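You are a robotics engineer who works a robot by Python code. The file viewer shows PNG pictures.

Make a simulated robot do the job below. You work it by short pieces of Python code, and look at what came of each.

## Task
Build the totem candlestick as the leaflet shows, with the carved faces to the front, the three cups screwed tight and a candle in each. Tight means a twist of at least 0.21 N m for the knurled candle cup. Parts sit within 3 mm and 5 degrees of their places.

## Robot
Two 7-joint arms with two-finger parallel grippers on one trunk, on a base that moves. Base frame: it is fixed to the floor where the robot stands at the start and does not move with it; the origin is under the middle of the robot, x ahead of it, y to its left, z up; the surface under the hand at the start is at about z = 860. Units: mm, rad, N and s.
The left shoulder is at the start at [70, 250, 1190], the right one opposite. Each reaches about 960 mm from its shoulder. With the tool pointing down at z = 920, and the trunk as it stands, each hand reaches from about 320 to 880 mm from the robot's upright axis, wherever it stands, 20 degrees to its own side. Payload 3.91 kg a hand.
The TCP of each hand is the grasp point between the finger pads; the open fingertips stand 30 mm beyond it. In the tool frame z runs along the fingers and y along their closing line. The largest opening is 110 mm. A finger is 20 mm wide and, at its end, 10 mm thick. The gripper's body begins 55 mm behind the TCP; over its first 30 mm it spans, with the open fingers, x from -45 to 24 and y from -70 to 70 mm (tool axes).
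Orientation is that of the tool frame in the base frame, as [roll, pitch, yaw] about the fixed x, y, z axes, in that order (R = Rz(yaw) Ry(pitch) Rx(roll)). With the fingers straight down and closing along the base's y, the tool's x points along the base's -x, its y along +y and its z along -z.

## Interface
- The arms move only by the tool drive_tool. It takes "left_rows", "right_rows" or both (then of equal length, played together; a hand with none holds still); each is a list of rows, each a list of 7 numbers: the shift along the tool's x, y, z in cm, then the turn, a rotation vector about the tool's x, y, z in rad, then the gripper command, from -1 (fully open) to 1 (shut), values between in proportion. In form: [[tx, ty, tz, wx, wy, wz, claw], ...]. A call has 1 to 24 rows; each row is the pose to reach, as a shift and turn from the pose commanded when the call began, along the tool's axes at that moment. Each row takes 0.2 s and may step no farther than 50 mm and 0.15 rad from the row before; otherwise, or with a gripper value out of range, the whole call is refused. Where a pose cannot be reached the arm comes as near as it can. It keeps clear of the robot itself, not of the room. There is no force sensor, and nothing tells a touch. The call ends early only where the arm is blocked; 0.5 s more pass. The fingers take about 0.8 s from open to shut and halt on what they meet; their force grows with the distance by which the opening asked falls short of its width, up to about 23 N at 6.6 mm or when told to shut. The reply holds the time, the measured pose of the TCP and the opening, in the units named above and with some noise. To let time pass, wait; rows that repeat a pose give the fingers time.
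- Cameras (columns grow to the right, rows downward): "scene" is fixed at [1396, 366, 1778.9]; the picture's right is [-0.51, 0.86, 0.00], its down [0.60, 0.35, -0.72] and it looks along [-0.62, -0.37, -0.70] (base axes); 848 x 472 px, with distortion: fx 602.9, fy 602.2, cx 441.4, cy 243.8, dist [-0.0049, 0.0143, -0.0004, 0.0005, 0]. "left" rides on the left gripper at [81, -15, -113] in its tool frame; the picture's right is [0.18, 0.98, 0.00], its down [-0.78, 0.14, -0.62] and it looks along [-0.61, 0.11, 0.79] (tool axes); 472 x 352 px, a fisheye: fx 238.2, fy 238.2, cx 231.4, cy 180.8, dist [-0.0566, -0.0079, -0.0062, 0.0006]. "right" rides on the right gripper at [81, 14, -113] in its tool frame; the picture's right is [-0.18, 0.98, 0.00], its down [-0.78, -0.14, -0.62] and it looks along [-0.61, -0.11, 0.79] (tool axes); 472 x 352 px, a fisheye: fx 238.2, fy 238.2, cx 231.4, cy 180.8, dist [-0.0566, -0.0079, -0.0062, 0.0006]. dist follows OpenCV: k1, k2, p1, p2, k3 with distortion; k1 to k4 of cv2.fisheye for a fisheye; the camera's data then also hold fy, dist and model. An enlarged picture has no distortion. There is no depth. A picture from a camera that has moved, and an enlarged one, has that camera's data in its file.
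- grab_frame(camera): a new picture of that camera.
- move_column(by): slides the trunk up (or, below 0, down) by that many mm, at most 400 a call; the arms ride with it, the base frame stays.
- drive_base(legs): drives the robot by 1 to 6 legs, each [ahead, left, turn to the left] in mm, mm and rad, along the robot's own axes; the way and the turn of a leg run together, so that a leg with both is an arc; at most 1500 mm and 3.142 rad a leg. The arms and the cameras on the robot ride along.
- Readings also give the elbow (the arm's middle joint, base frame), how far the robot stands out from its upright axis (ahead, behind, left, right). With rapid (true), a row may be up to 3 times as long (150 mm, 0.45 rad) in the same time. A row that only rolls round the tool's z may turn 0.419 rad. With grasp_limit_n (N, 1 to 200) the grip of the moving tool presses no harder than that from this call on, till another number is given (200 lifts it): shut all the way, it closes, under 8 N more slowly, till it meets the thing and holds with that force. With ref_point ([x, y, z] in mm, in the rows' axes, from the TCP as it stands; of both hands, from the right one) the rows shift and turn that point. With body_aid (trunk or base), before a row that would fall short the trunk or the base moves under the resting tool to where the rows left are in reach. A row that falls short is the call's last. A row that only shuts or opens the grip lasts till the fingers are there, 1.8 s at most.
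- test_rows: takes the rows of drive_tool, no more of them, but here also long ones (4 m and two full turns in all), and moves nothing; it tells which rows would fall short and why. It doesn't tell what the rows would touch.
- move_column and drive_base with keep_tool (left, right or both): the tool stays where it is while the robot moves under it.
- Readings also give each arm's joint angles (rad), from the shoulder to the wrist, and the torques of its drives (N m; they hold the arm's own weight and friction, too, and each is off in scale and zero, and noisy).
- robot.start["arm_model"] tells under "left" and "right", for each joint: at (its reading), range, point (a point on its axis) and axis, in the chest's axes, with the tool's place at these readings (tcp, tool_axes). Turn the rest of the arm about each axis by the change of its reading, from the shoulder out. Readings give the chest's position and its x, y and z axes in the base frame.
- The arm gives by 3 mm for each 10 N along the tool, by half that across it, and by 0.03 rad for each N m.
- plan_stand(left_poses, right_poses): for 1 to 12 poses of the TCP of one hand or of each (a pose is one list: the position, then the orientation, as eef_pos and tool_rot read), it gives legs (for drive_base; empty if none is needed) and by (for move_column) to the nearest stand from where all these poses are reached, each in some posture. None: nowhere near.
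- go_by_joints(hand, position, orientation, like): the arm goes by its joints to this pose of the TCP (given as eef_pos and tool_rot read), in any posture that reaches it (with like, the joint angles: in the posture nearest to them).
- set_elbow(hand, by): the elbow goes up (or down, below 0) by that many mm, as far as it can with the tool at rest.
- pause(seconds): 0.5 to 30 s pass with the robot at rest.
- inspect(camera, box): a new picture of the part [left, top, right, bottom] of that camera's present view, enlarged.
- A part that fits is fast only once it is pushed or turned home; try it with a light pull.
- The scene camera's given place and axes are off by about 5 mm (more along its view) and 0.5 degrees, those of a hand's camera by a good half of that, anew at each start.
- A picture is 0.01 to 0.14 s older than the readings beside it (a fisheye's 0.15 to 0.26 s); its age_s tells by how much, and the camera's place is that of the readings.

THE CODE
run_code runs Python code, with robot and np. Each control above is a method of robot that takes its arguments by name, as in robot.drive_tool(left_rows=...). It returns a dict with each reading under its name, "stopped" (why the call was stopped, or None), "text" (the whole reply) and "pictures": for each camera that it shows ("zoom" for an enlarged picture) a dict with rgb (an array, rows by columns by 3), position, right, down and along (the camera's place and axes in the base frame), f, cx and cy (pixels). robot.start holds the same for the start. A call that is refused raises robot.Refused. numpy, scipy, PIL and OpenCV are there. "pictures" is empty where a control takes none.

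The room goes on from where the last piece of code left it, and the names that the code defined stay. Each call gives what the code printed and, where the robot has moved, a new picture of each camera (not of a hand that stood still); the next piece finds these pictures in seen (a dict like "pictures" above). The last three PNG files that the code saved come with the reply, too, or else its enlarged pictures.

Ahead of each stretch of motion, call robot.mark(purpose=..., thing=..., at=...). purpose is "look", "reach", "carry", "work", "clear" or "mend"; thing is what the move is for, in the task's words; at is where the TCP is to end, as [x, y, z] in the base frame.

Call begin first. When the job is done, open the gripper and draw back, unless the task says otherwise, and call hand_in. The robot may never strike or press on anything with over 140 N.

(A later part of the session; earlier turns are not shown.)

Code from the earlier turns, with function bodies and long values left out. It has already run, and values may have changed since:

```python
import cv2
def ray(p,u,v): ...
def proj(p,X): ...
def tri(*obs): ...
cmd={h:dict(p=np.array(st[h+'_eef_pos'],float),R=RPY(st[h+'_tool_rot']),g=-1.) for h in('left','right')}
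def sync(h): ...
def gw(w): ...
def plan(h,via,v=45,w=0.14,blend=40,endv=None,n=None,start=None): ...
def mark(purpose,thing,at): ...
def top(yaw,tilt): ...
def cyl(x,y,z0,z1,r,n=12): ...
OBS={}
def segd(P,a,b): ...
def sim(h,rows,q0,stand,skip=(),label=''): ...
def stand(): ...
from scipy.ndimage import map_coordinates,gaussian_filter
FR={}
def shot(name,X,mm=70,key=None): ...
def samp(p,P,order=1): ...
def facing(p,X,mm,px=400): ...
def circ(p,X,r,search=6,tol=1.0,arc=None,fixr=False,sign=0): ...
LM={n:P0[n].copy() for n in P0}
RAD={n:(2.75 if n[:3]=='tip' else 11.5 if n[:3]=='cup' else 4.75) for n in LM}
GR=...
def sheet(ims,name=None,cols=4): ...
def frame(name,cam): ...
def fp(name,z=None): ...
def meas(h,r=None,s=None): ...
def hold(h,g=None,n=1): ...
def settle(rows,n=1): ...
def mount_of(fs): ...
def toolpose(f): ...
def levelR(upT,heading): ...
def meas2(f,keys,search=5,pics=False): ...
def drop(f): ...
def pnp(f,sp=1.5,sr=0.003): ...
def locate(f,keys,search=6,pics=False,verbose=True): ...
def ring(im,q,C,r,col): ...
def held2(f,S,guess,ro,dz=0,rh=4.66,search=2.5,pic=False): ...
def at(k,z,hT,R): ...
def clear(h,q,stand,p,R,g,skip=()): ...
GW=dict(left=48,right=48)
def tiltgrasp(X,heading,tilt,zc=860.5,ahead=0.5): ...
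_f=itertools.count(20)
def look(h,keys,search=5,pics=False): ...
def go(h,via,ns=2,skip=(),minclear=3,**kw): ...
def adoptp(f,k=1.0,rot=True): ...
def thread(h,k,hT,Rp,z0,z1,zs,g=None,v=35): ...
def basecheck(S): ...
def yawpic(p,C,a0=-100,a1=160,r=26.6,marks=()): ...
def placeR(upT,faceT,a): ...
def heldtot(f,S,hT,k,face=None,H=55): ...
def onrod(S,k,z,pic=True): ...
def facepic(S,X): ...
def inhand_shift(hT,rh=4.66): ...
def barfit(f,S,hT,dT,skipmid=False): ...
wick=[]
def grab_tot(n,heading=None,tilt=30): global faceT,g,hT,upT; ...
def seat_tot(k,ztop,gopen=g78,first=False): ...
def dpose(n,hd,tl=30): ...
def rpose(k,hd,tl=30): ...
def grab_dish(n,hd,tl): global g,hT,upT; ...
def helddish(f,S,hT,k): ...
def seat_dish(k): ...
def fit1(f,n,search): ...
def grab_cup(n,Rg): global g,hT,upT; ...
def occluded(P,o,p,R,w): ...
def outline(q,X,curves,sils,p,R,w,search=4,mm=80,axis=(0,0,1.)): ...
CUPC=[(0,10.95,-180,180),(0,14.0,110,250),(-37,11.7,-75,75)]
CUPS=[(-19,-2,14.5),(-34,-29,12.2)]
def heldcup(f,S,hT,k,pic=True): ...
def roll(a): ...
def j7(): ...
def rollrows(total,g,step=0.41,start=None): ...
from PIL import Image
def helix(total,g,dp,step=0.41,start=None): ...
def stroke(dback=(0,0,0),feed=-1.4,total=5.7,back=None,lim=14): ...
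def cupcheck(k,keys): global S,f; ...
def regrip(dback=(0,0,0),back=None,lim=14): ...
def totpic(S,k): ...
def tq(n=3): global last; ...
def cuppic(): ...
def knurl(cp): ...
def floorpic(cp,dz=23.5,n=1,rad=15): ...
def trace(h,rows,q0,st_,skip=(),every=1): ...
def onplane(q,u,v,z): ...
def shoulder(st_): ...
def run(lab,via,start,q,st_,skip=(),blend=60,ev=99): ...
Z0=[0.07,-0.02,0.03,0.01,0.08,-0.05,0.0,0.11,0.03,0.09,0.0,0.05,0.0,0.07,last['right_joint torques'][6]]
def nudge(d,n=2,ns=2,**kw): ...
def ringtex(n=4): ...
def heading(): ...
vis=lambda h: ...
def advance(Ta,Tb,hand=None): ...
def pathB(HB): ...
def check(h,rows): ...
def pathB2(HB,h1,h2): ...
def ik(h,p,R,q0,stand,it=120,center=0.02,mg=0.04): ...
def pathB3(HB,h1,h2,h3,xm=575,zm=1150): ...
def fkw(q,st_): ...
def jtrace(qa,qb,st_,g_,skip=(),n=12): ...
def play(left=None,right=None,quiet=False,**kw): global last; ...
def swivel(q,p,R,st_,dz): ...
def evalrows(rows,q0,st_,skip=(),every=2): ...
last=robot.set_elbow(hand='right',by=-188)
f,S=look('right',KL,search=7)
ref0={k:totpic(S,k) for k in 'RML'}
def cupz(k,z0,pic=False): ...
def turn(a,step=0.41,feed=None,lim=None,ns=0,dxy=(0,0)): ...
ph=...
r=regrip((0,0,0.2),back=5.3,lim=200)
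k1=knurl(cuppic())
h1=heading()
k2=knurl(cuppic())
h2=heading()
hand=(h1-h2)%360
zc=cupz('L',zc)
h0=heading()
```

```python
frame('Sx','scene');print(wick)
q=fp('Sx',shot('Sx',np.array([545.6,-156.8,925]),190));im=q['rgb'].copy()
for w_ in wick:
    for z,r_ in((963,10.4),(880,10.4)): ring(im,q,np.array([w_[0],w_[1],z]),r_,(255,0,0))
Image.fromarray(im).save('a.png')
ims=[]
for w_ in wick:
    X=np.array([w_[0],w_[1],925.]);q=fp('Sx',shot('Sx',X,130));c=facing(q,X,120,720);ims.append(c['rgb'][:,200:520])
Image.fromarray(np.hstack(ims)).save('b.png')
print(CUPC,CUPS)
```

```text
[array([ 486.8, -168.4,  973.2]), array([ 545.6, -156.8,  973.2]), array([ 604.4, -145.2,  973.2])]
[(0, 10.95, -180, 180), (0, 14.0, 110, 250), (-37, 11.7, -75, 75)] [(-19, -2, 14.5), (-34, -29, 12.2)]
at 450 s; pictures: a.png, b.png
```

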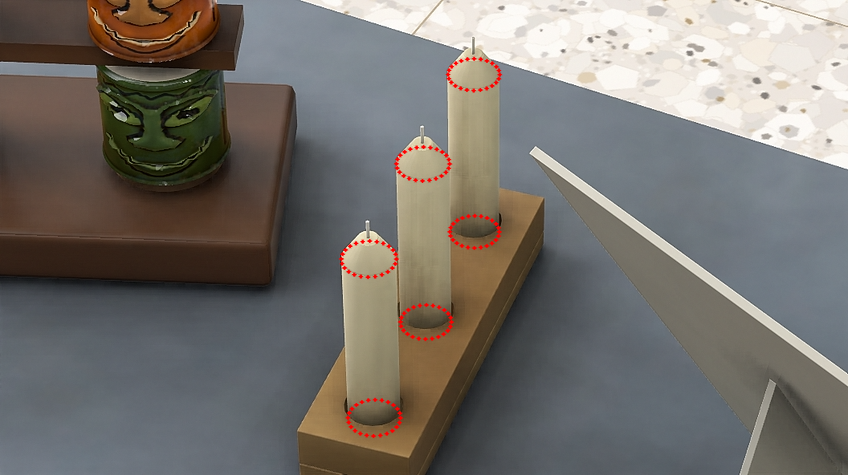

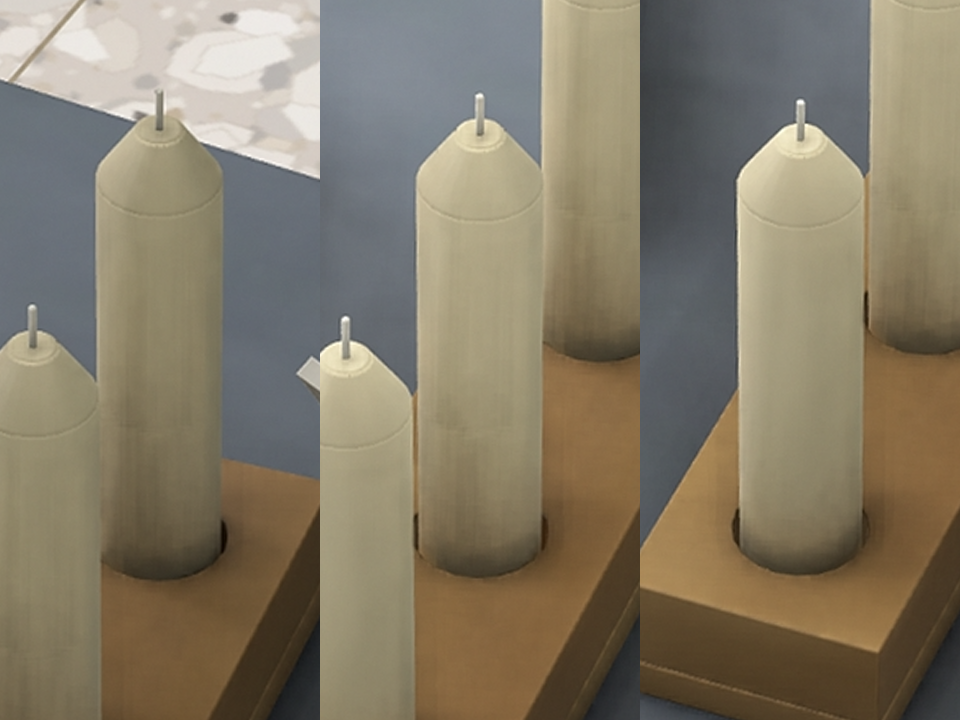

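```python
OBS['cupL']=cyl(*LM['tipL'][:2],1019,1056,14.5)
LM['cupL']=LM['tipL']+[0,0,26.5]
for k in 'RML': RAD['cup'+k]=10.95;GR['cup'].append('cup'+k) if 'cup'+k not in GR['cup'] else None
g40=gw(42);ZG=952.;DB=ZG-865
def candleclear(rows,skip=()):
    w=(999,)
    for p,R,g_ in rows:
        for n,O in OBS.items():
            if n not in skip: w=min(w,(round(float(segd(O,p,p+R[:,2]*DB).min()-10.4),1),n))
    return w
def tocandle(start,i,H,k_from):
    p=start['p'];w_=wick[i];hv_=np.array([w_[0],w_[1],973+8+30+6.])
    if k_from=='L0': via=[(p+[0,0,28],None,g40,18),(p+[8,25,55],top(H-25,0),g40)]
    elif k_from=='R': via=[(p+[0,0,62],None,g40,25),(p+[25,25,85],top(H,0),g40),(np.array([640,-300,1150.]),top(H,0),g40)]
    else: via=[(p+[0,0,62],None,g40,25),(p+[-3,30,80],top(H,0),g40)]
    return via+[(hv_+[0,-8,45],top(H,0),g40),(hv_,top(H,0),g40,22)]
def tocup(i,k,H,Rc_=None,hov=None):
    w_=wick[i];gp=np.array([w_[0],w_[1],ZG]);hov=LM['cup'+k]+[0,0,DB+9] if hov is None else hov;Rc_=top(H,0) if Rc_ is None else Rc_
    via=[(gp+[0,0,30],None,1.,15),(gp+[0,0,60],None,1.,30)]
    if k=='R': via+=[(np.array([650,-290,1140.]),top(H,0)),(hov+[18,22,28],Rc_)]
    elif k=='L': via+=[(gp+[-3,-35,170],top(H,0)),(hov+[2,10,28],Rc_)]
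    else: via+=[(np.array([560,-205,1190.]),top(H,0)),(np.array([600,-320,1245.]),top(H,0)),(hov+[5,12,28],Rc_)]
    return via+[(hov,Rc_,1.,18)]
GW['right']=21
_O=dict(OBS);q=last['right_joint angles'];s_=dict(cmd['right']);s_['g']=g40;kf='L0';H=-50
for i,k in((2,'R'),(0,'L'),(1,'M')):
    rows=plan('right',tocandle(s_,i,H,kf)+[(np.array([*wick[i][:2],ZG]),None)],start=s_,blend=50);sk=('candle%d'%i,'cup'+kf[0],'rod'+kf[0],'c'+kf)
    o=evalrows(rows,q,stand(),(),1);print('to',i,len(rows),np.round(o[0],2).tolist(),o[1:]);sim('right',rows,q,stand(),sk);q=o[0]
    OBS.pop('candle%d'%i);s_=dict(p=rows[-1][0],R=rows[-1][1],g=1.)
    rows=plan('right',tocup(i,k,H)+[(LM['cup'+k]+[0,0,DB-23.5],None)],start=s_,blend=50)
    o=evalrows(rows,q,stand(),(),1);print('   put',k,len(rows),np.round(o[0],2).tolist(),o[1:],candleclear(rows,('cup'+k,'rod'+k,'dish'+k)));q=o[0]
    OBS['c'+k]=cyl(*LM['cup'+k][:2],LM['cup'+k][2],LM['cup'+k][2]+93,10.4);s_=dict(p=rows[-1][0],R=rows[-1][1],g=g40);kf=k
OBS.clear();OBS.update(_O)
```

```text
to 2 12 [0.57, 0.91, -0.72, 1.94, -2.09, 1.73, 1.86] (0.0, (0.08, 6), (6.8, 'fore', 'cupL'), [388.0, -442.0, 1093.0])
 rows 12 err 0.0 margin (0.08, 6) q [0.57, 0.91, -0.72, 1.94, -2.09, 1.73, 1.86] elb [ 388. -442. 1093.] [(14.3, 'fing', 'candle1'), (15.7, 'fing', 'dishL'), (25.1, 'fore', 'dishM')]
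   put R 15 [0.47, 1.74, -0.59, 1.71, -1.44, 1.44, 1.17] (0.0, (0.08, 6), (11.0, 'fore', 'cupL'), [253.0, -568.0, 1356.0]) (6.6, 'brownA')
to 0 16 [0.3, 1.08, -0.62, 2.28, -2.1, 1.68, 2.03] (0.0, (0.04, 6), (28.0, 'cam', 'cupL'), [323.0, -500.0, 1113.0])
 rows 16 err 0.0 margin (0.04, 6) q [0.3, 1.08, -0.62, 2.28, -2.1, 1.68, 2.03] elb [ 323. -500. 1113.] [(14.2, 'fing', 'candle1'), (28.0, 'cam', 'cupL'), (28.4, 'cam', 'dishL')]
   put L 11 [0.32, 1.73, -0.38, 2.23, -1.48, 1.43, 1.73] (0.0, (0.12, 6), (31.5, 'cam', 'cupL'), [263.0, -566.0, 1359.0]) (6.4, 'brownB')
to 1 12 [0.43, 0.98, -0.65, 2.11, -2.1, 1.73, 1.94] (0.0, (0.04, 6), (-14.0, 'fore', 'cL'), [353.0, -470.0, 1095.0])
 rows 12 err 0.0 margin (0.04, 6) q [0.43, 0.98, -0.65, 2.11, -2.1, 1.73, 1.94] elb [ 353. -470. 1095.] [(39.5, 'fore', 'dishL'), (51.6, 'fore', 'dishM'), (55.2, 'fore', 'brownB')]
   put M 15 [1.05, 1.69, -0.92, 1.98, -1.46, 1.67, 1.45] (0.0, (0.04, 6), (-15.5, 'fore', 'cL'), [244.0, -574.0, 1325.0]) (6.3, 'yellow')
at 450 s; pictures: none, as the robot has not moved
```

```python
print(last['right_joint angles'],last['trunk travel left (down, up)'])
def tocandle(start,i,H,k_from):
    p=start['p'];w_=wick[i];hv_=np.array([w_[0],w_[1],973+8+30+6.])
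    if k_from=='L0': via=[(p+[0,0,28],None,g40,18),(p+[8,25,55],top(H-25,0),g40)]
    elif k_from=='Lup': via=[]
    elif k_from=='R': via=[(p+[0,0,62],None,g40,25),(p+[25,25,85],top(H,0),g40),(np.array([640,-300,1150.]),top(H,0),g40)]
    elif k_from=='M': via=[(p+[0,0,62],None,g40,25),(p+[-3,30,80],top(H,0),g40),(np.array([520,-230,1150.]),top(H,0),g40)]
    return via+[(hv_+[0,-8,45],top(H,0),g40),(hv_,top(H,0),g40,22)]
def cycle(q,s_,st_,kf,H,order=((2,'R'),(1,'M'),(0,'L'))):
    _O=dict(OBS)
    try:
        for i,k in order:
            rows=plan('right',tocandle(s_,i,H,kf)+[(np.array([*wick[i][:2],ZG]),None)],start=s_,blend=50)
            o=evalrows(rows,q,st_,(),1);print('  to',i,len(rows),np.round(o[0],2).tolist(),o[1:]);q=o[0]
            OBS.pop('candle%d'%i);s_=dict(p=rows[-1][0],R=rows[-1][1],g=1.)
            rows=plan('right',tocup(i,k,H)+[(LM['cup'+k]+[0,0,DB-23.5],None)],start=s_,blend=50)
            o=evalrows(rows,q,st_,(),1);print('   put',k,len(rows),np.round(o[0],2).tolist(),o[1:],candleclear(rows[3:-3],('cup'+k,'rod'+k,'dish'+k)));q=o[0]
            OBS['c'+k]=cyl(*LM['cup'+k][:2],LM['cup'+k][2],LM['cup'+k][2]+93,10.4);s_=dict(p=rows[-1][0],R=rows[-1][1],g=g40);kf=k
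    finally: OBS.clear();OBS.update(_O)
sA=stand();c=cmd['right']
for dz in(120,180):
    print('trunk',dz);cycle(last['right_joint angles'],dict(p=c['p']+[0,0,dz],R=c['R'],g=g40),(*sA[:3],sA[3]+dz),'Lup',-50)
for dz in(100,170):
    qe,d=swivel(last['right_joint angles'],c['p'],c['R'],sA,dz);print('elbow',d,np.round(qe,2));cycle(qe,dict(p=c['p'],R=c['R'],g=g40),sA,'L0',-50)
```

```text
[0.375, 1.676, -0.557, 2.225, -1.602, 1.37, 2.513] [-732.0, 208.0]
trunk 120
  to 2 10 [0.48, 0.85, -0.84, 1.76, -2.23, 1.49, 1.8] (0.0, (0.31, 4), (50.8, 'fore', 'cupL'), [371.0, -430.0, 1182.0])
   put R 15 [0.31, 1.64, -0.67, 1.67, -1.54, 1.21, 1.18] (0.0, (0.36, 6), (55.7, 'fore', 'cupL'), [274.0, -567.0, 1439.0]) (26.6, 'dishM')
  to 1 16 [0.32, 0.92, -0.77, 1.93, -2.27, 1.49, 1.87] (0.0, (0.33, 6), (49.4, 'body', 'dishL'), [334.0, -458.0, 1183.0])
   put M 15 [0.29, 1.76, -0.59, 1.98, -1.52, 1.23, 1.45] (0.0, (0.18, 6), (49.4, 'body', 'dishL'), [261.0, -565.0, 1485.0]) (39.9, 'candle0')
  to 0 14 [0.14, 0.97, -0.69, 2.08, -2.33, 1.49, 1.93] (0.0, (0.24, 4), (28.0, 'cam', 'cupL'), [293.0, -481.0, 1186.0])
   put L 11 [0.0, 1.59, -0.36, 2.19, -1.76, 1.28, 1.77] (0.0, (0.19, 4), (19.0, 'cam', 'cM'), [282.0, -565.0, 1420.0]) (46.3, 'brownB')
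trunk 180
  to 2 10 [0.44, 0.8, -0.88, 1.64, -2.28, 1.39, 1.76] (0.0, (0.31, 4), (57.8, 'body', 'candle0'), [365.0, -416.0, 1223.0])
   put R 15 [0.25, 1.55, -0.68, 1.61, -1.61, 1.14, 1.19] (0.0, (0.47, 6), (61.8, 'body', 'candle0'), [284.0, -564.0, 1463.0]) (26.6, 'dishM')
  to 1 16 [0.3, 0.87, -0.84, 1.8, -2.33, 1.38, 1.84] (0.0, (0.46, 6), (49.4, 'body', 'dishL'), [329.0, -446.0, 1227.0])
   put M 15 [0.22, 1.67, -0.63, 1.95, -1.62, 1.16, 1.47] (0.0, (0.32, 6), (49.4, 'body', 'dishL'), [273.0, -566.0, 1511.0]) (39.9, 'candle0')
  to 0 14 [0.15, 0.93, -0.79, 1.95, -2.39, 1.36, 1.91] (0.0, (0.31, 4), (28.0, 'cam', 'cupL'), [293.0, -471.0, 1233.0])
   put L 11 [0.07, 1.47, -0.52, 2.12, -1.9, 1.25, 1.76] (0.0, (0.26, 4), (19.0, 'cam', 'cM'), [284.0, -561.0, 1431.0]) (46.3, 'brownB')
elbow 103.31250189162643 [-0.1  1.9 -0.3  2.2 -1.5  1.1  2.5]
  to 2 12 [-1.11, 2.4, 0.45, 1.94, -1.47, 0.72, 2.08] (0.0, (0.04, 1), (45.8, 'body', 'cupM'), [497.0, -368.0, 1418.0])
   put R 15 [0.34, 1.78, -0.51, 1.71, -1.4, 1.39, 1.16] (0.0, (0.06, 1), (61.8, 'body', 'candle0'), [255.0, -565.0, 1373.0]) (26.6, 'dishM')
  to 1 16 [-1.07, 2.33, 0.4, 2.11, -1.66, 0.73, 2.26] (0.0, (0.08, 1), (49.4, 'body', 'dishL'), [481.0, -395.0, 1419.0])
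   put M 15 [0.5, 1.8, -0.49, 1.98, -1.37, 1.52, 1.42] (0.0, (0.1, 1), (49.4, 'body', 'dishL'), [239.0, -567.0, 1380.0]) (39.9, 'candle0')
  to 0 14 [-1.06, 2.23, 0.38, 2.28, -1.86, 0.79, 2.42] (0.0, (0.09, 1), (28.0, 'cam', 'cupL'), [461.0, -428.0, 1406.0])
   put L 11 [0.24, 1.77, -0.33, 2.23, -1.47, 1.39, 1.72] (0.0, (0.12, 1), (19.0, 'cam', 'cM'), [264.0, -563.0, 1375.0]) (46.3, 'brownB')
elbow 170.17121096417395 [-0.2  2.1 -0.3  2.2 -1.4  0.8  2.5]
  to 2 12 [-1.07, 2.47, 0.36, 1.94, -1.4, 0.64, 2.06] (0.0, (0.08, 1), (45.8, 'body', 'cupM'), [502.0, -345.0, 1437.0])
   put R 15 [0.2, 1.84, -0.44, 1.71, -1.33, 1.31, 1.15] (0.0, (0.1, 2), (61.8, 'body', 'candle0'), [259.0, -558.0, 1400.0]) (26.6, 'dishM')
  to 1 16 [-1.04, 2.37, 0.35, 2.11, -1.64, 0.68, 2.27] (0.0, (0.11, 1), (49.4, 'body', 'dishL'), [485.0, -380.0, 1431.0])
   put M 15 [0.41, 1.85, -0.44, 1.98, -1.34, 1.46, 1.41] (0.0, (0.13, 1), (49.4, 'body', 'dishL'), [238.0, -563.0, 1399.0]) (39.9, 'candle0')
  to 0 14 [-1.05, 2.24, 0.37, 2.28, -1.86, 0.78, 2.42] (0.0, (0.1, 1), (28.0, 'cam', 'cupL'), [463.0, -424.0, 1409.0])
   put L 11 [0.19, 1.8, -0.3, 2.23, -1.45, 1.35, 1.72] (0.0, (0.12, 1), (19.0, 'cam', 'cM'), [264.0, -560.0, 1388.0]) (46.3, 'brownB')
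at 450 s; pictures: none, as the robot has not moved
```

```python
H=-20
c=cmd['right'];cycle(last['right_joint angles'],dict(p=c['p']+[0,0,170],R=c['R'],g=g40),(*sA[:3],sA[3]+170),'Lup',H)
mark('clear','candle cup (left rod)',c['p']+[0,0,170])
r=play(right=hold('right',g40,1),quiet=True);print(r['right_gripper_width']);assert r['right_gripper_width']>38
pb=meas('right')[0];pl=meas('left')[0]
last=robot.move_column(by=170);print(last['stopped'],last['chest position'],meas('right')[0]-pb)
cmd['right']['p']=cmd['right']['p']+[0,0,170];sync('left')
print(meas('right')[0]-cmd['right']['p'])
frame('Sx','scene')
for k in 'RML':
    q=fp('Sx',shot('Sx',LM['cup'+k],50));C,r_,e,sh,im=circ(q,LM['cup'+k],10.95,2,tol=.5);print(k,C-LM['cup'+k],round(r_,2),sh);cupz(k,-10.4)
```

```text
to 2 14 [0.47, 0.82, -0.91, 1.66, -2.25, 1.38, 1.26] (0.0, (0.3, 4), (26.8, 'body', 'candle1'), [371.0, -421.0, 1223.0])
   put R 15 [0.32, 1.57, -0.74, 1.62, -1.6, 1.15, 0.66] (0.0, (0.47, 6), (71.5, 'body', 'leaflet'), [282.0, -565.0, 1460.0]) (26.6, 'dishM')
  to 1 16 [0.34, 0.9, -0.88, 1.82, -2.3, 1.37, 1.34] (0.0, (0.46, 6), (26.8, 'body', 'candle0'), [337.0, -451.0, 1227.0])
   put M 15 [0.31, 1.68, -0.69, 1.96, -1.62, 1.19, 0.95] (0.0, (0.33, 6), (45.3, 'body', 'dishL'), [269.0, -567.0, 1502.0]) (39.9, 'candle0')
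  to 0 14 [0.2, 0.96, -0.85, 1.97, -2.37, 1.35, 1.42] (0.0, (0.3, 4), (36.0, 'body', 'dishL'), [304.0, -477.0, 1236.0])
   put L 11 [0.18, 1.5, -0.62, 2.13, -1.87, 1.24, 1.24] (0.0, (0.25, 4), (36.0, 'body', 'dishL'), [286.0, -562.0, 1434.0]) (46.3, 'brownB')
41.6
None [35.9, 43.2, 1466.0] [ -1.   -1.7 168.7]
[-0.7  0.4 -0.9]
R [-0.3 -0.2  0. ] 10.94 0.9833333333333333
cup bottom -10.06 side 0.04 score 3.20
M [ 0.1 -0.1  0. ] 10.94 1.0
cup bottom -10.50 side 0.00 score 3.10
L [0.2 0.1 0. ] 10.95 0.9916666666666667
cup bottom -10.55 side 0.13 score 3.09
at 453 s; pictures: scene, right, left, 1528_zoom.png, 1529_zoom.png, 1531_zoom.png
```

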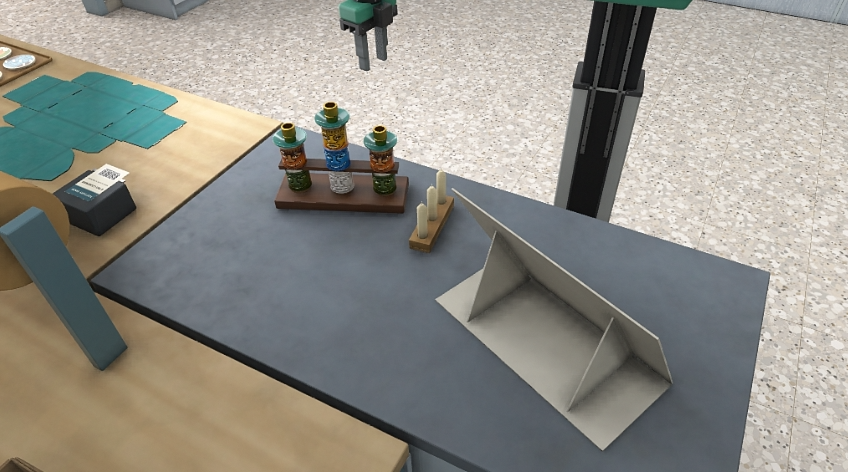

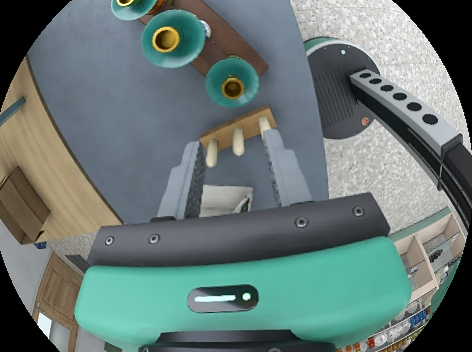

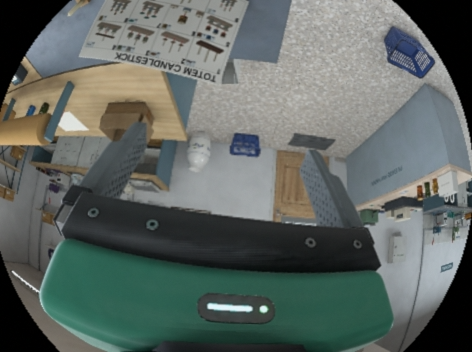

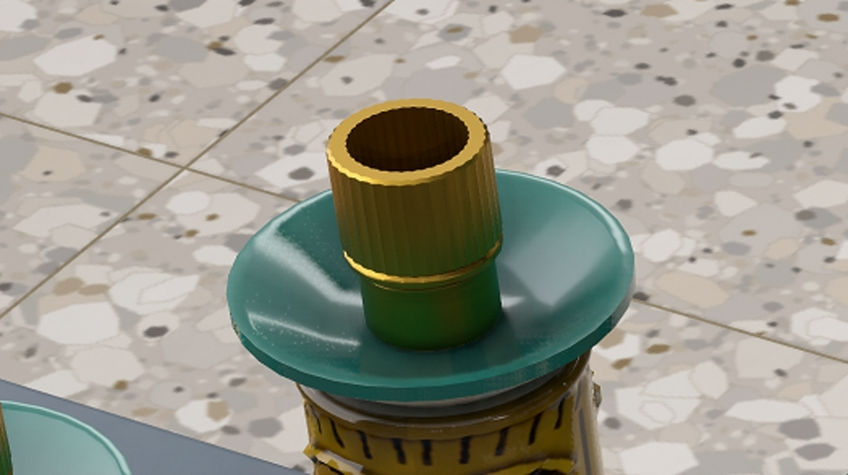

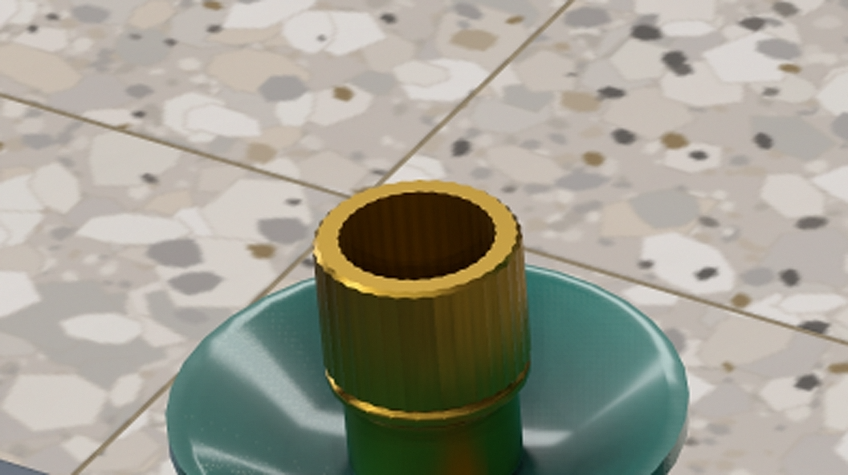

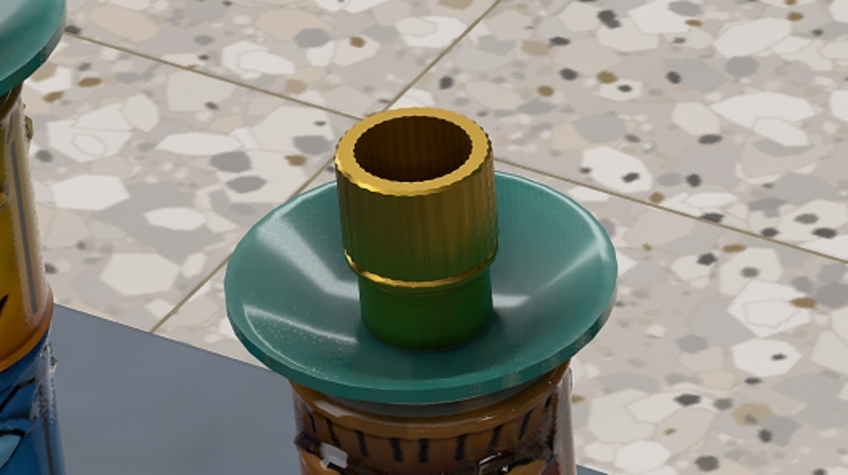

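```python
LM['cupR']=LM['cupR']+[-0.3,-0.2,0];LM['cupM']=LM['cupM']+[0.1,-0.1,0];LM['cupL']=LM['cupL']+[0.2,0.1,0]
def hover_candle(i,kf):
    via=tocandle(cmd['right'],i,H,kf);rows=plan('right',via,blend=50)
    o=evalrows(rows+plan('right',[(np.array([*wick[i][:2],ZG]),None)],start=dict(p=rows[-1][0],R=rows[-1][1],g=g40)),last['right_joint angles'],stand(),(),1);print(np.round(o[0],2).tolist(),o[1:]);assert o[1]<1 and o[2][0]>0.1 and o[3][0]>15
    return rows
def candletop(i):
    global f,S
    k=next(_f);f='r%d'%k;S='S%d'%k;frame(f,'right');frame(S,'scene');X=wick[i]-[0,0,12];ims=[]
    q=fp(f,shot(f,X,50));C,r_,e,sh,im=circ(q,X,10.3,5,tol=.7);ims.append(im)
    C3,r3,e3,sh3,im=circ(q,wick[i]+(C-X),4,2,tol=1);ims.append(im)
    p,R=toolpose(f);print('shoulder',C-X,'r %.2f %.2f'%(r_,sh),'top',C3-wick[i],'r %.2f %.2f'%(r3,sh3),'pose-cmd',p-cmd['right']['p'],'candle-hand',(C-p),(C3-p))
    q2=fp(S,shot(S,X-[0,0,20],130));c=facing(q2,X-[0,0,10],100,300);i2=c['rgb'].copy();ring(i2,c,X,10.4,(255,0,0));ims.append(i2)
    sheet(ims);return C,C3,p,R
mark('reach','candle (for the right cup)',[*wick[2][:2],ZG])
r=play(right=settle(hover_candle(2,'Lup'),2))
o=candletop(2)
```

```text
[0.5, 0.84, -0.96, 1.66, -2.24, 1.37, 1.28] (0.0, (0.3, 4), (26.8, 'body', 'candle1'), [376.0, -424.0, 1229.0])
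right p [ 603.3 -145.6 1017.3] err [-1.1 -0.4  0.3] rot err deg [-0.1 -0.1  0. ] w 41.6 q [0.54, 0.9, -0.9, 1.81, -2.18, 1.5, 1.32] elb [377.6, -440.6, 1247.6]
t 457.1 stopped None
shoulder [ 1.4 -0.9  0. ] r 10.55 0.93 top [ 2.2 -1.3  0. ] r 3.96 0.93 pose-cmd [ 1.3 -0.4  1. ] candle-hand [  0.   -0.5 -56.8] [  0.9  -1.  -44.8]
at 457 s; pictures: scene, right, p103.png
```

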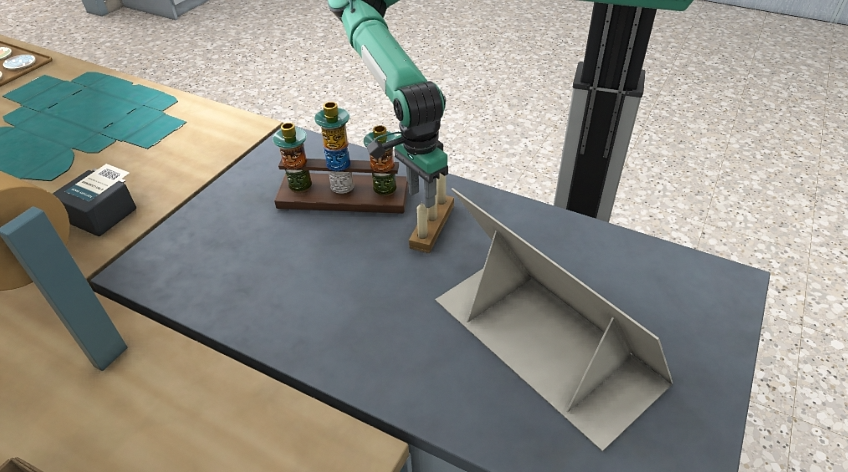

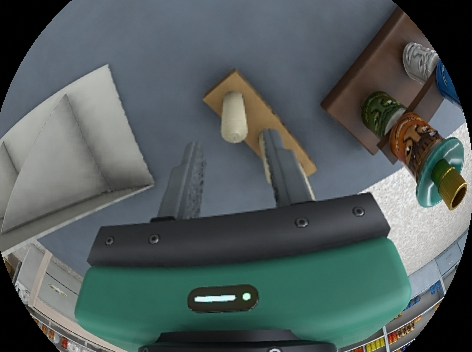

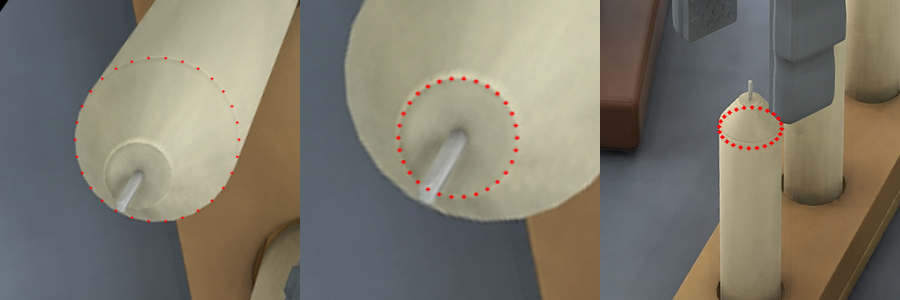

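```python
def grab_candle(i,o,k=0.85):
    global gp
    C,C3,p,R=o;c=cmd['right'];d=C3-p-R@[0,-0.4,0];gp=c['p']+[k*d[0],k*d[1],0];gp[2]=ZG-0.5*(p[2]-c['p'][2])
    rows=plan('right',[(np.array([gp[0],gp[1],c['p'][2]-15]),None),(gp,None)],v=22,blend=5)+[(gp,c['R'],c['g']),(gp,c['R'],1.)]
    r=play(right=rows,grasp_limit_n=14);assert 17<r['right_gripper_width']<22.5
    OBS.pop('candle%d'%i)
    frame('tmp','right');frame('Sx','scene');pg,Rg=toolpose('tmp');X=pg+Rg@[0,-0.4,ZG-973.2];q=fp('tmp',shot('tmp',pg+Rg@[0,0,25],150))
    print('tilt',np.round(Rg[:,2]*100,2),'pose',pg)
    q2=fp('Sx',shot('Sx',np.array([*wick[i][:2],930]),150));c2=facing(q2,np.array([*wick[i][:2],930]),140,600)
    sheet([cv2.resize(q['rgb'],(600,600)),c2['rgb']])
grab_candle(2,o)
```

```text
right p [ 604.5 -147.6  952.2] err [-0.5 -1.2  0.7] rot err deg [ 0.  -0.1  0. ] w 20.3 q [0.49, 0.84, -0.93, 1.67, -2.24, 1.38, 1.27] elb [370.7, -425.6, 1225.8]
t 459.5 stopped None
tilt [  -0.1    0.2 -100. ] pose [ 604.8 -145.7  953.7]
at 460 s; pictures: scene, right, p104.png
```

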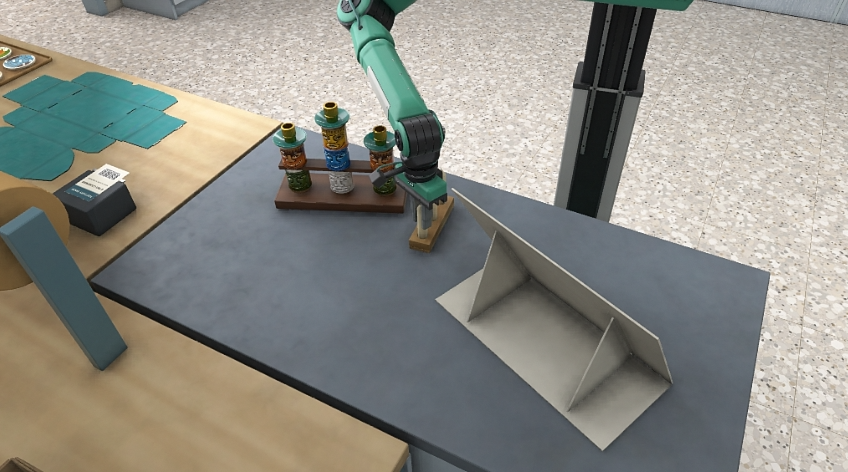

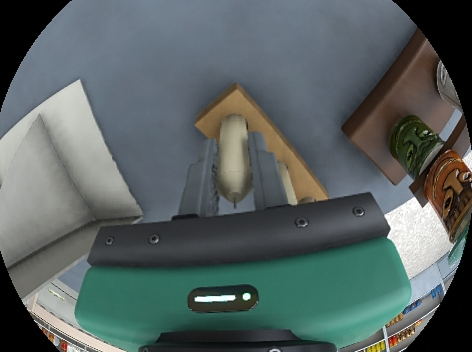

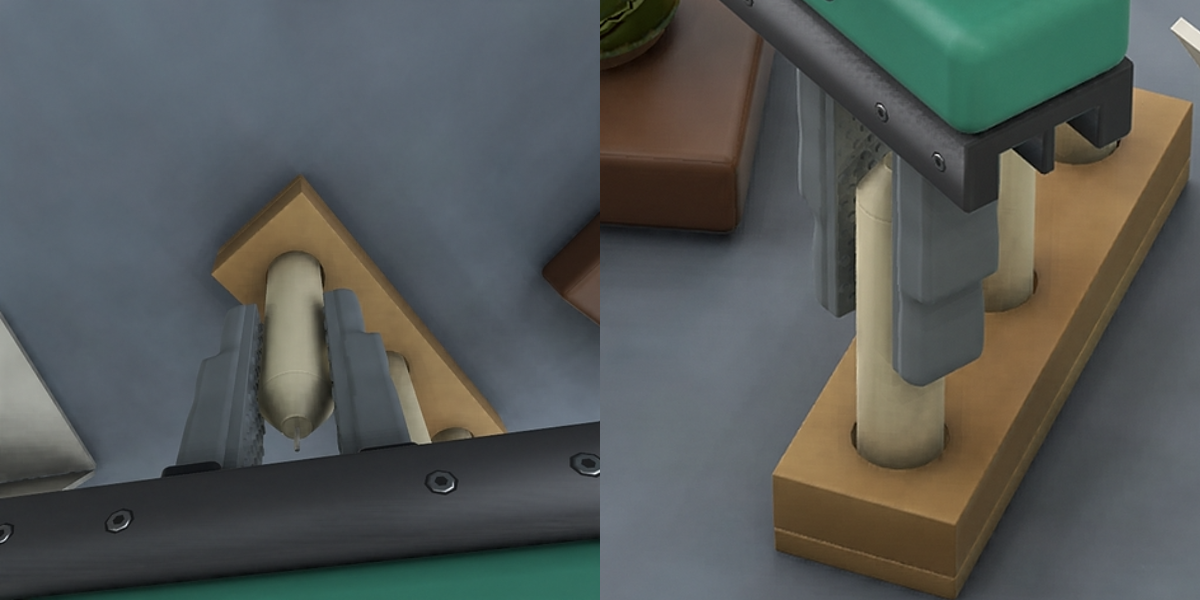

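```python
DB=89.
def carry_candle(i,k,off=(0,0,0)):
    hov=LM['cup'+k]+[0,0,DB+9]-top(H,0)@[0,-0.4,0]+np.array(off,float)
    via=tocup(i,k,H,hov=hov);via[0]=(gp+[0,0,30],None,1.,15);via[1]=(gp+[0,0,60],None,1.,30)
    rows=plan('right',via,blend=50);o=evalrows(rows,last['right_joint angles'],stand(),(),1);cc=candleclear(rows[3:-3],('cup'+k,'rod'+k,'dish'+k))
    print(len(rows),np.round(o[0],2).tolist(),o[1:],cc);assert o[1]<1 and o[2][0]>0.1 and o[3][0]>15 and cc[0]>15
    mark('carry','candle (%s cup)'%dict(R='right',M='middle',L='left')[k],hov-[0,0,34])
    return play(right=settle(rows,2))
r=carry_candle(2,'R')
k=next(_f);f='r%d'%k;S='S%d'%k;frame(f,'right');frame(S,'scene')
X=LM['cupR']+[0,0,10];q=fp(f,shot(f,X,70));q2=fp(S,shot(S,X+[0,0,20],110))
sheet([facing(q,X,60,600)['rgb'],facing(q2,X+[0,0,15],80,600)['rgb']])
```

```text
14 [0.38, 1.62, -0.75, 1.66, -1.56, 1.2, 0.66] (0.0, (0.48, 6), (72.3, 'body', 'leaflet'), [275.0, -567.0, 1478.0]) (24.8, 'dishM')
right p [ 608.2 -477.8 1153.7] err [-1.3  2.1  0.2] rot err deg [ 0.  -0.1  0. ] w 20.3 q [0.38, 1.63, -0.75, 1.67, -1.55, 1.2, 0.67] elb [271.8, -567.4, 1481.1]
t 463.4 stopped None
at 463 s; pictures: scene, right, p105.png
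```

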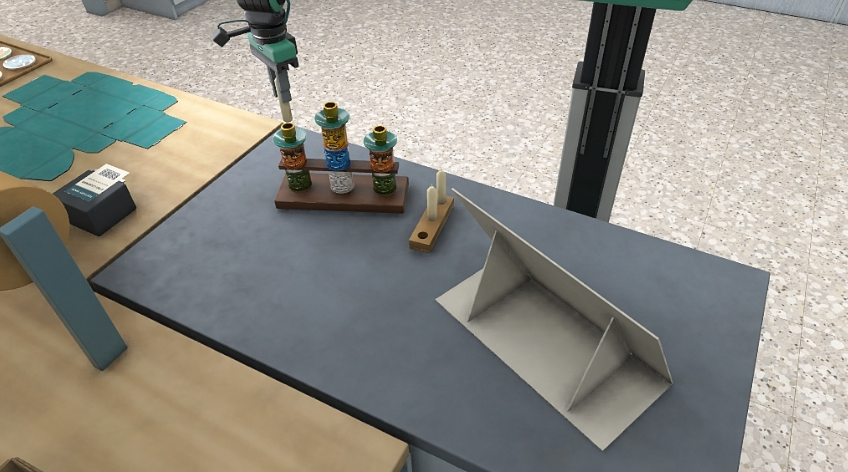

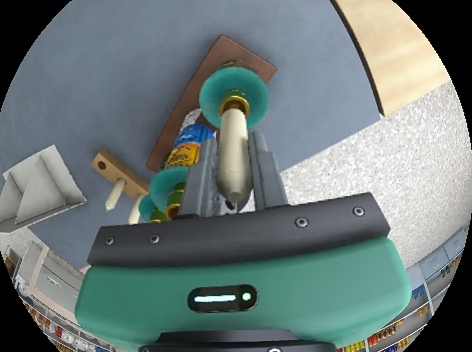

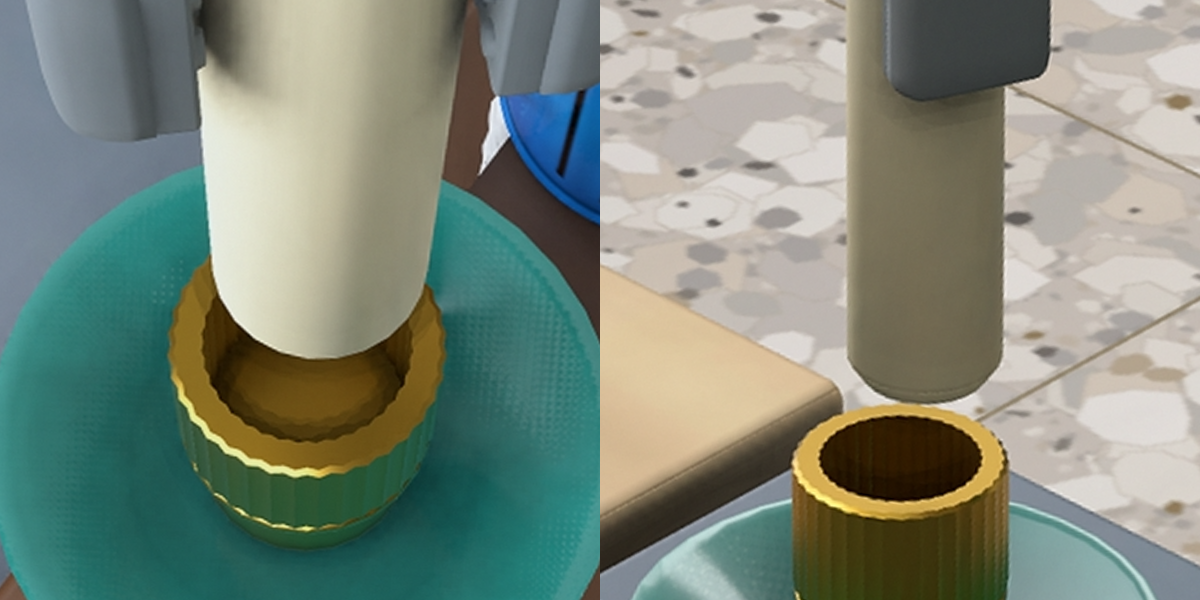

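```python
def axisplane(q,X,z0,z1,r=10.4,search=5.):
    """plane through the camera that holds the axis of a near-upright cylinder round X (xy), from its two flanks"""
    v=q['position']-X;e2=np.cross([0,0,1.],v);e2/=np.linalg.norm(e2);zs=np.arange(z0,z1,0.5);us=np.arange(-r-search-2,r+search+2,0.05)
    P=np.array([X[0],X[1],0])+zs[:,None,None]*np.array([0,0,1.])+us[None,:,None]*e2
    im=samp(q,P).astype(np.float32);gm=np.linalg.norm(np.gradient(gaussian_filter(im,(1,3,0)),axis=1),axis=-1);gm=np.sqrt(np.minimum(gm,6))
    zz=zs-zs.mean();best=(-1,)
    def sc(c,t,rr): return [map_coordinates(gm,[np.arange(len(zs)),(c+t*zz+s*rr-us[0])/0.05],order=1).mean() for s in(-1,1)]
    for c in np.arange(-search,search,0.15):
        for t in np.arange(-0.04,0.041,0.01):
            s=sum(sc(c,t,r))
            if s>best[0]: best=(s,c,t,r)
    from scipy.optimize import minimize
    x=minimize(lambda x:-sum(sc(x[0],x[1]/20,x[2])),[best[1],best[2]*20,r],method='Nelder-Mead',options=dict(initial_simplex=np.array([best[1],best[2]*20,r])+np.vstack([np.zeros(3),np.eye(3)*0.1]),xatol=0.005)).x
    A=np.array([X[0],X[1],zs.mean()])+x[0]*e2;dv=np.array([0,0,1.])+x[1]/20*e2;n=np.cross(A-q['position'],dv);n/=np.linalg.norm(n)
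    return n,n@A,x[2],sc(x[0],x[1]/20,x[2])
def candlefit(k,zfoot,new=True,inside=False):
    global f,S
    if new: j=next(_f);f='r%d'%j;S='S%d'%j;frame(f,'right');frame(S,'scene')
    K=LM['cup'+k];p,R=toolpose(f);ims=[]
    q=fp(f,shot(f,K+[0,0,10],70));q2=fp(S,shot(S,K+[0,0,25],100))
    CUPN=[(0,10.95,-75,75),(0,14.0,-95,95),(-21,14.3,-80,80)]
    Ca,s1,i1=outline(q,K,CUPN,[(-19,-2,14.5)],p,R,21,search=5,mm=60);Cb,s2,i2=outline(q2,K,CUPN,[(-19,-2,14.5),(-34,-29,12.2)],p,R,21,search=1.5,mm=80)
    Y,d=tri((q,*proj(q,Ca)),(q2,*proj(q2,Cb)));FR[f]['d'][:3]=0
    # shift the hand camera so that its ray meets the cup where it is known to be
    o,dv=ray(q,*proj(q,Ca));sh=Cb-(o+dv*((Cb[2]-o[2])/dv[2]));q=dict(q);q['position']=q['position']+sh;p=p+sh;K=Cb
    X=p+R[:,2]*60;zlo=K[2]+max(zfoot+3,1 if not inside else 3);zhi=p[2]-33
    n1,c1,r1,a1=axisplane(q,X,zlo,zhi-8);n2,c2,r2,a2=axisplane(q2,X,zlo,zhi-6)
    def at_(z): return np.r_[np.linalg.solve([n1[:2],n2[:2]],[c1-n1[2]*z,c2-n2[2]*z]),z]
    F_=at_(K[2]+zfoot);tl=(at_(K[2]+100)-at_(K[2]))[:2]
    if not inside:
        Cf,s3,i3=outline(q2,F_,[(0,8.7,-55,55),(1.8,10.4,-90,-55),(1.8,10.4,55,90)],[(3,20,10.4)],p,R,21,search=5,mm=60)
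        o=q2['position'];dv=Cf-o;t=((F_-o)[:2]@dv[:2])/(dv[:2]@dv[:2]);F_=at_((o+t*dv)[2]);ims=[i3]
    print('foot-cup',F_-K,'tilt %',tl.round(2),'r %.2f %.2f'%(r1,r2),np.round(a1+a2,2),'hand-cup',p-K,'foot in hand',R.T@(F_-p),'cup',K-LM['cup'+k],'cam shift',sh)
    sheet([i1,i2]+ims);return F_-K,tl
d,tl=candlefit('R',12,new=False)
```

```text
foot-cup [-2.   2.6 14.4] tilt % [-0.4  0.2] r 10.51 10.32 [2.4 2.5 2.3 2.4] hand-cup [-1.2  2.  98.8] foot in hand [-0.9 -0.4 84.4] cup [ 0.  -0.1  0.1] cam shift [-0.9 -0.5  0. ]
at 463 s; pictures: p106.png
```

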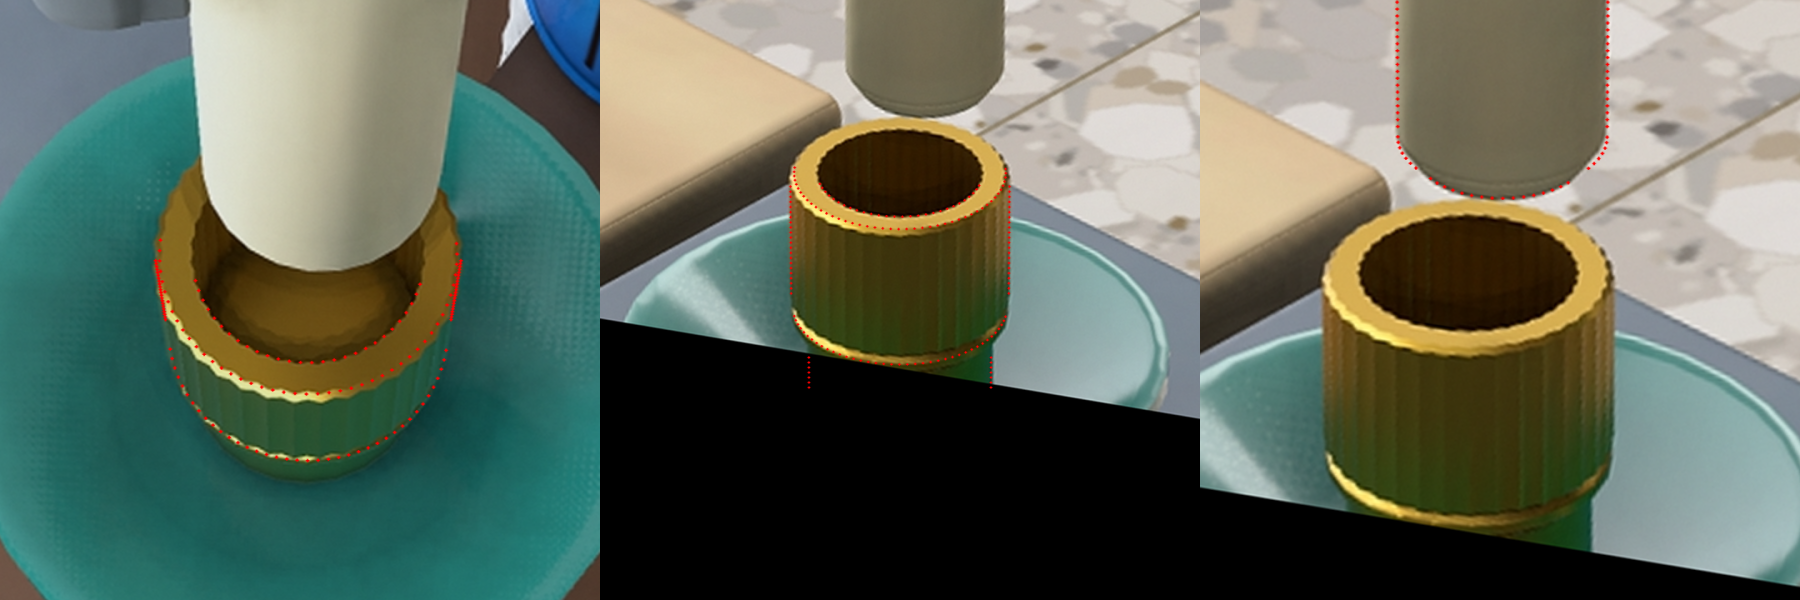

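```python
r=nudge([-0.9*d[0],-0.9*d[1],2.2-d[2]],n=3)
d,tl=candlefit('R',2.2)
```

```text
foot-cup [0.2 1.  3.3] tilt % [0.2 1. ] r 10.40 10.29 [2.4 2.5 2.3 2.4] hand-cup [ 0.2  0.9 86.7] foot in hand [-0.1 -0.1 83.4] cup [ 0. -0.  0.] cam shift [-0.5  0.3  0. ]
at 465 s; pictures: scene, right, p107.png
```

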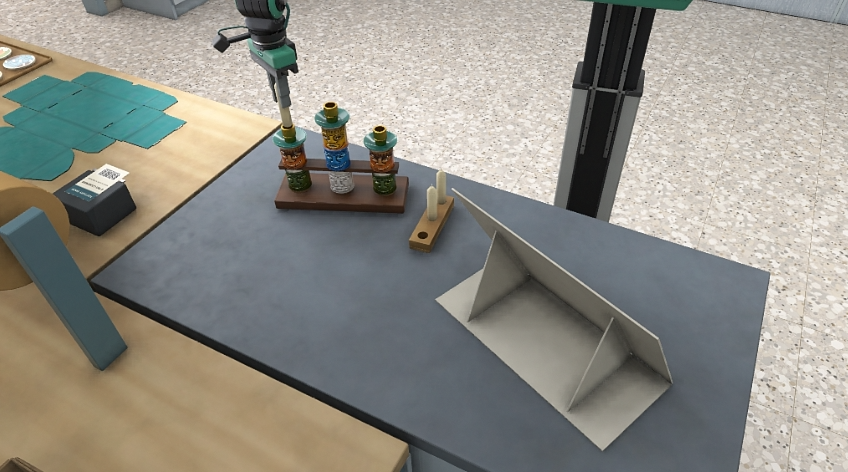

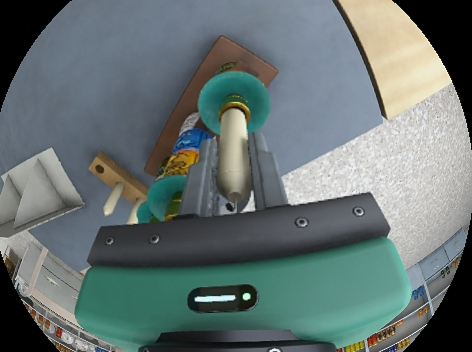

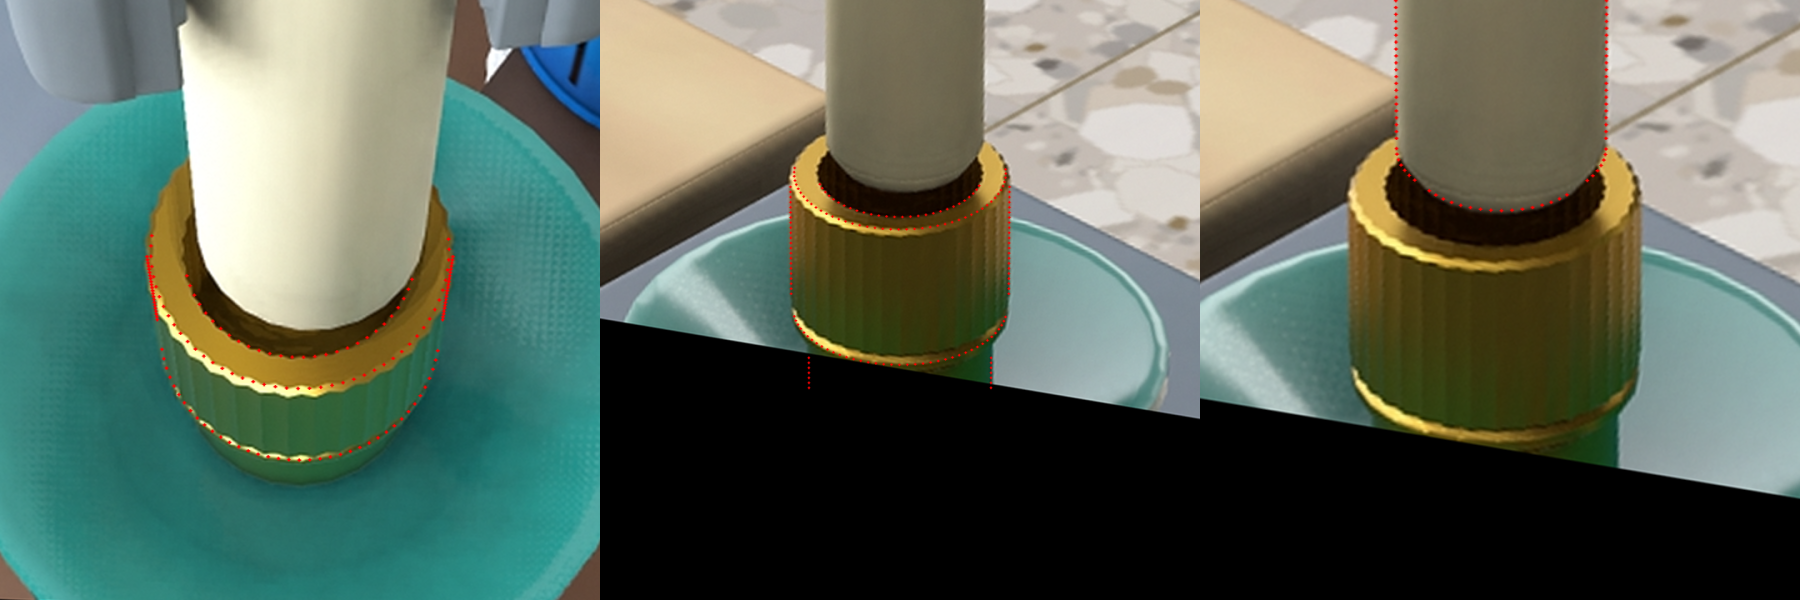

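```python
def candletop_in_hand(k):
    frame('tmp','right');frame('Sx','scene');p,R=toolpose('tmp');X=p+R@[0,-0.4,-20.]
    q=fp('tmp',shot('tmp',X,40));C,r_,e,sh,im=circ(q,X,4.,3,tol=.6)
    v=R.T@(C-q['position']);o=R.T@(q['position']-p);print('cone top in hand (x=0 assumed): z %.2f'%(o[2]+v[2]*(-o[0]/v[0])),round(r_,2),sh,'hand z-cup',round(p[2]-LM['cup'+k][2],1),'meas-cmd',meas('right')[0]-cmd['right']['p']);return im
def insert(k,d,over=2.0):
    c=cmd['right'];dxy=np.array([-0.9*d[0],-0.9*d[1],0]);tot=d[2]+23.5+over
    zs=[0.6,3,8,14,20,tot-2.5,tot]
    return play(right=settle([(c['p']+dxy-[0,0,z],c['R'],1.) for z in zs],2))
i0=candletop_in_hand('R')
r=insert('R',d-[0,0,0.5])
i1=candletop_in_hand('R');d,tl=candlefit('R',-23.5,inside=True)
```

```text
cone top in hand (x=0 assumed): z -20.78 3.99 0.8833333333333333 hand z-cup 86.7 meas-cmd [-1.6  2.1  1.1]
right p [ 609.9 -481.1 1120.4] err [-1.3  2.   7.3] rot err deg [-0.1 -0.1  0. ] w 20.3 q [0.36, 1.57, -0.77, 1.62, -1.59, 1.16, 0.65] elb [278.8, -565.5, 1460.7]
t 466.4 stopped None
cone top in hand (x=0 assumed): z -20.79 3.99 0.9083333333333333 hand z-cup 64.4 meas-cmd [-1.3  2.   7.3]
foot-cup [  0.9  -0.5 -23.5] tilt % [-0.7  1.8] r 10.38 10.33 [2.3 2.5 2.2 2.3] hand-cup [ 0.4 -0.  64.3] foot in hand [ 0.5  0.3 87.8] cup [ 0.  -0.1  0. ] cam shift [-1.8  1.3  0. ]
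at 466 s; pictures: scene, right, p108.png
```

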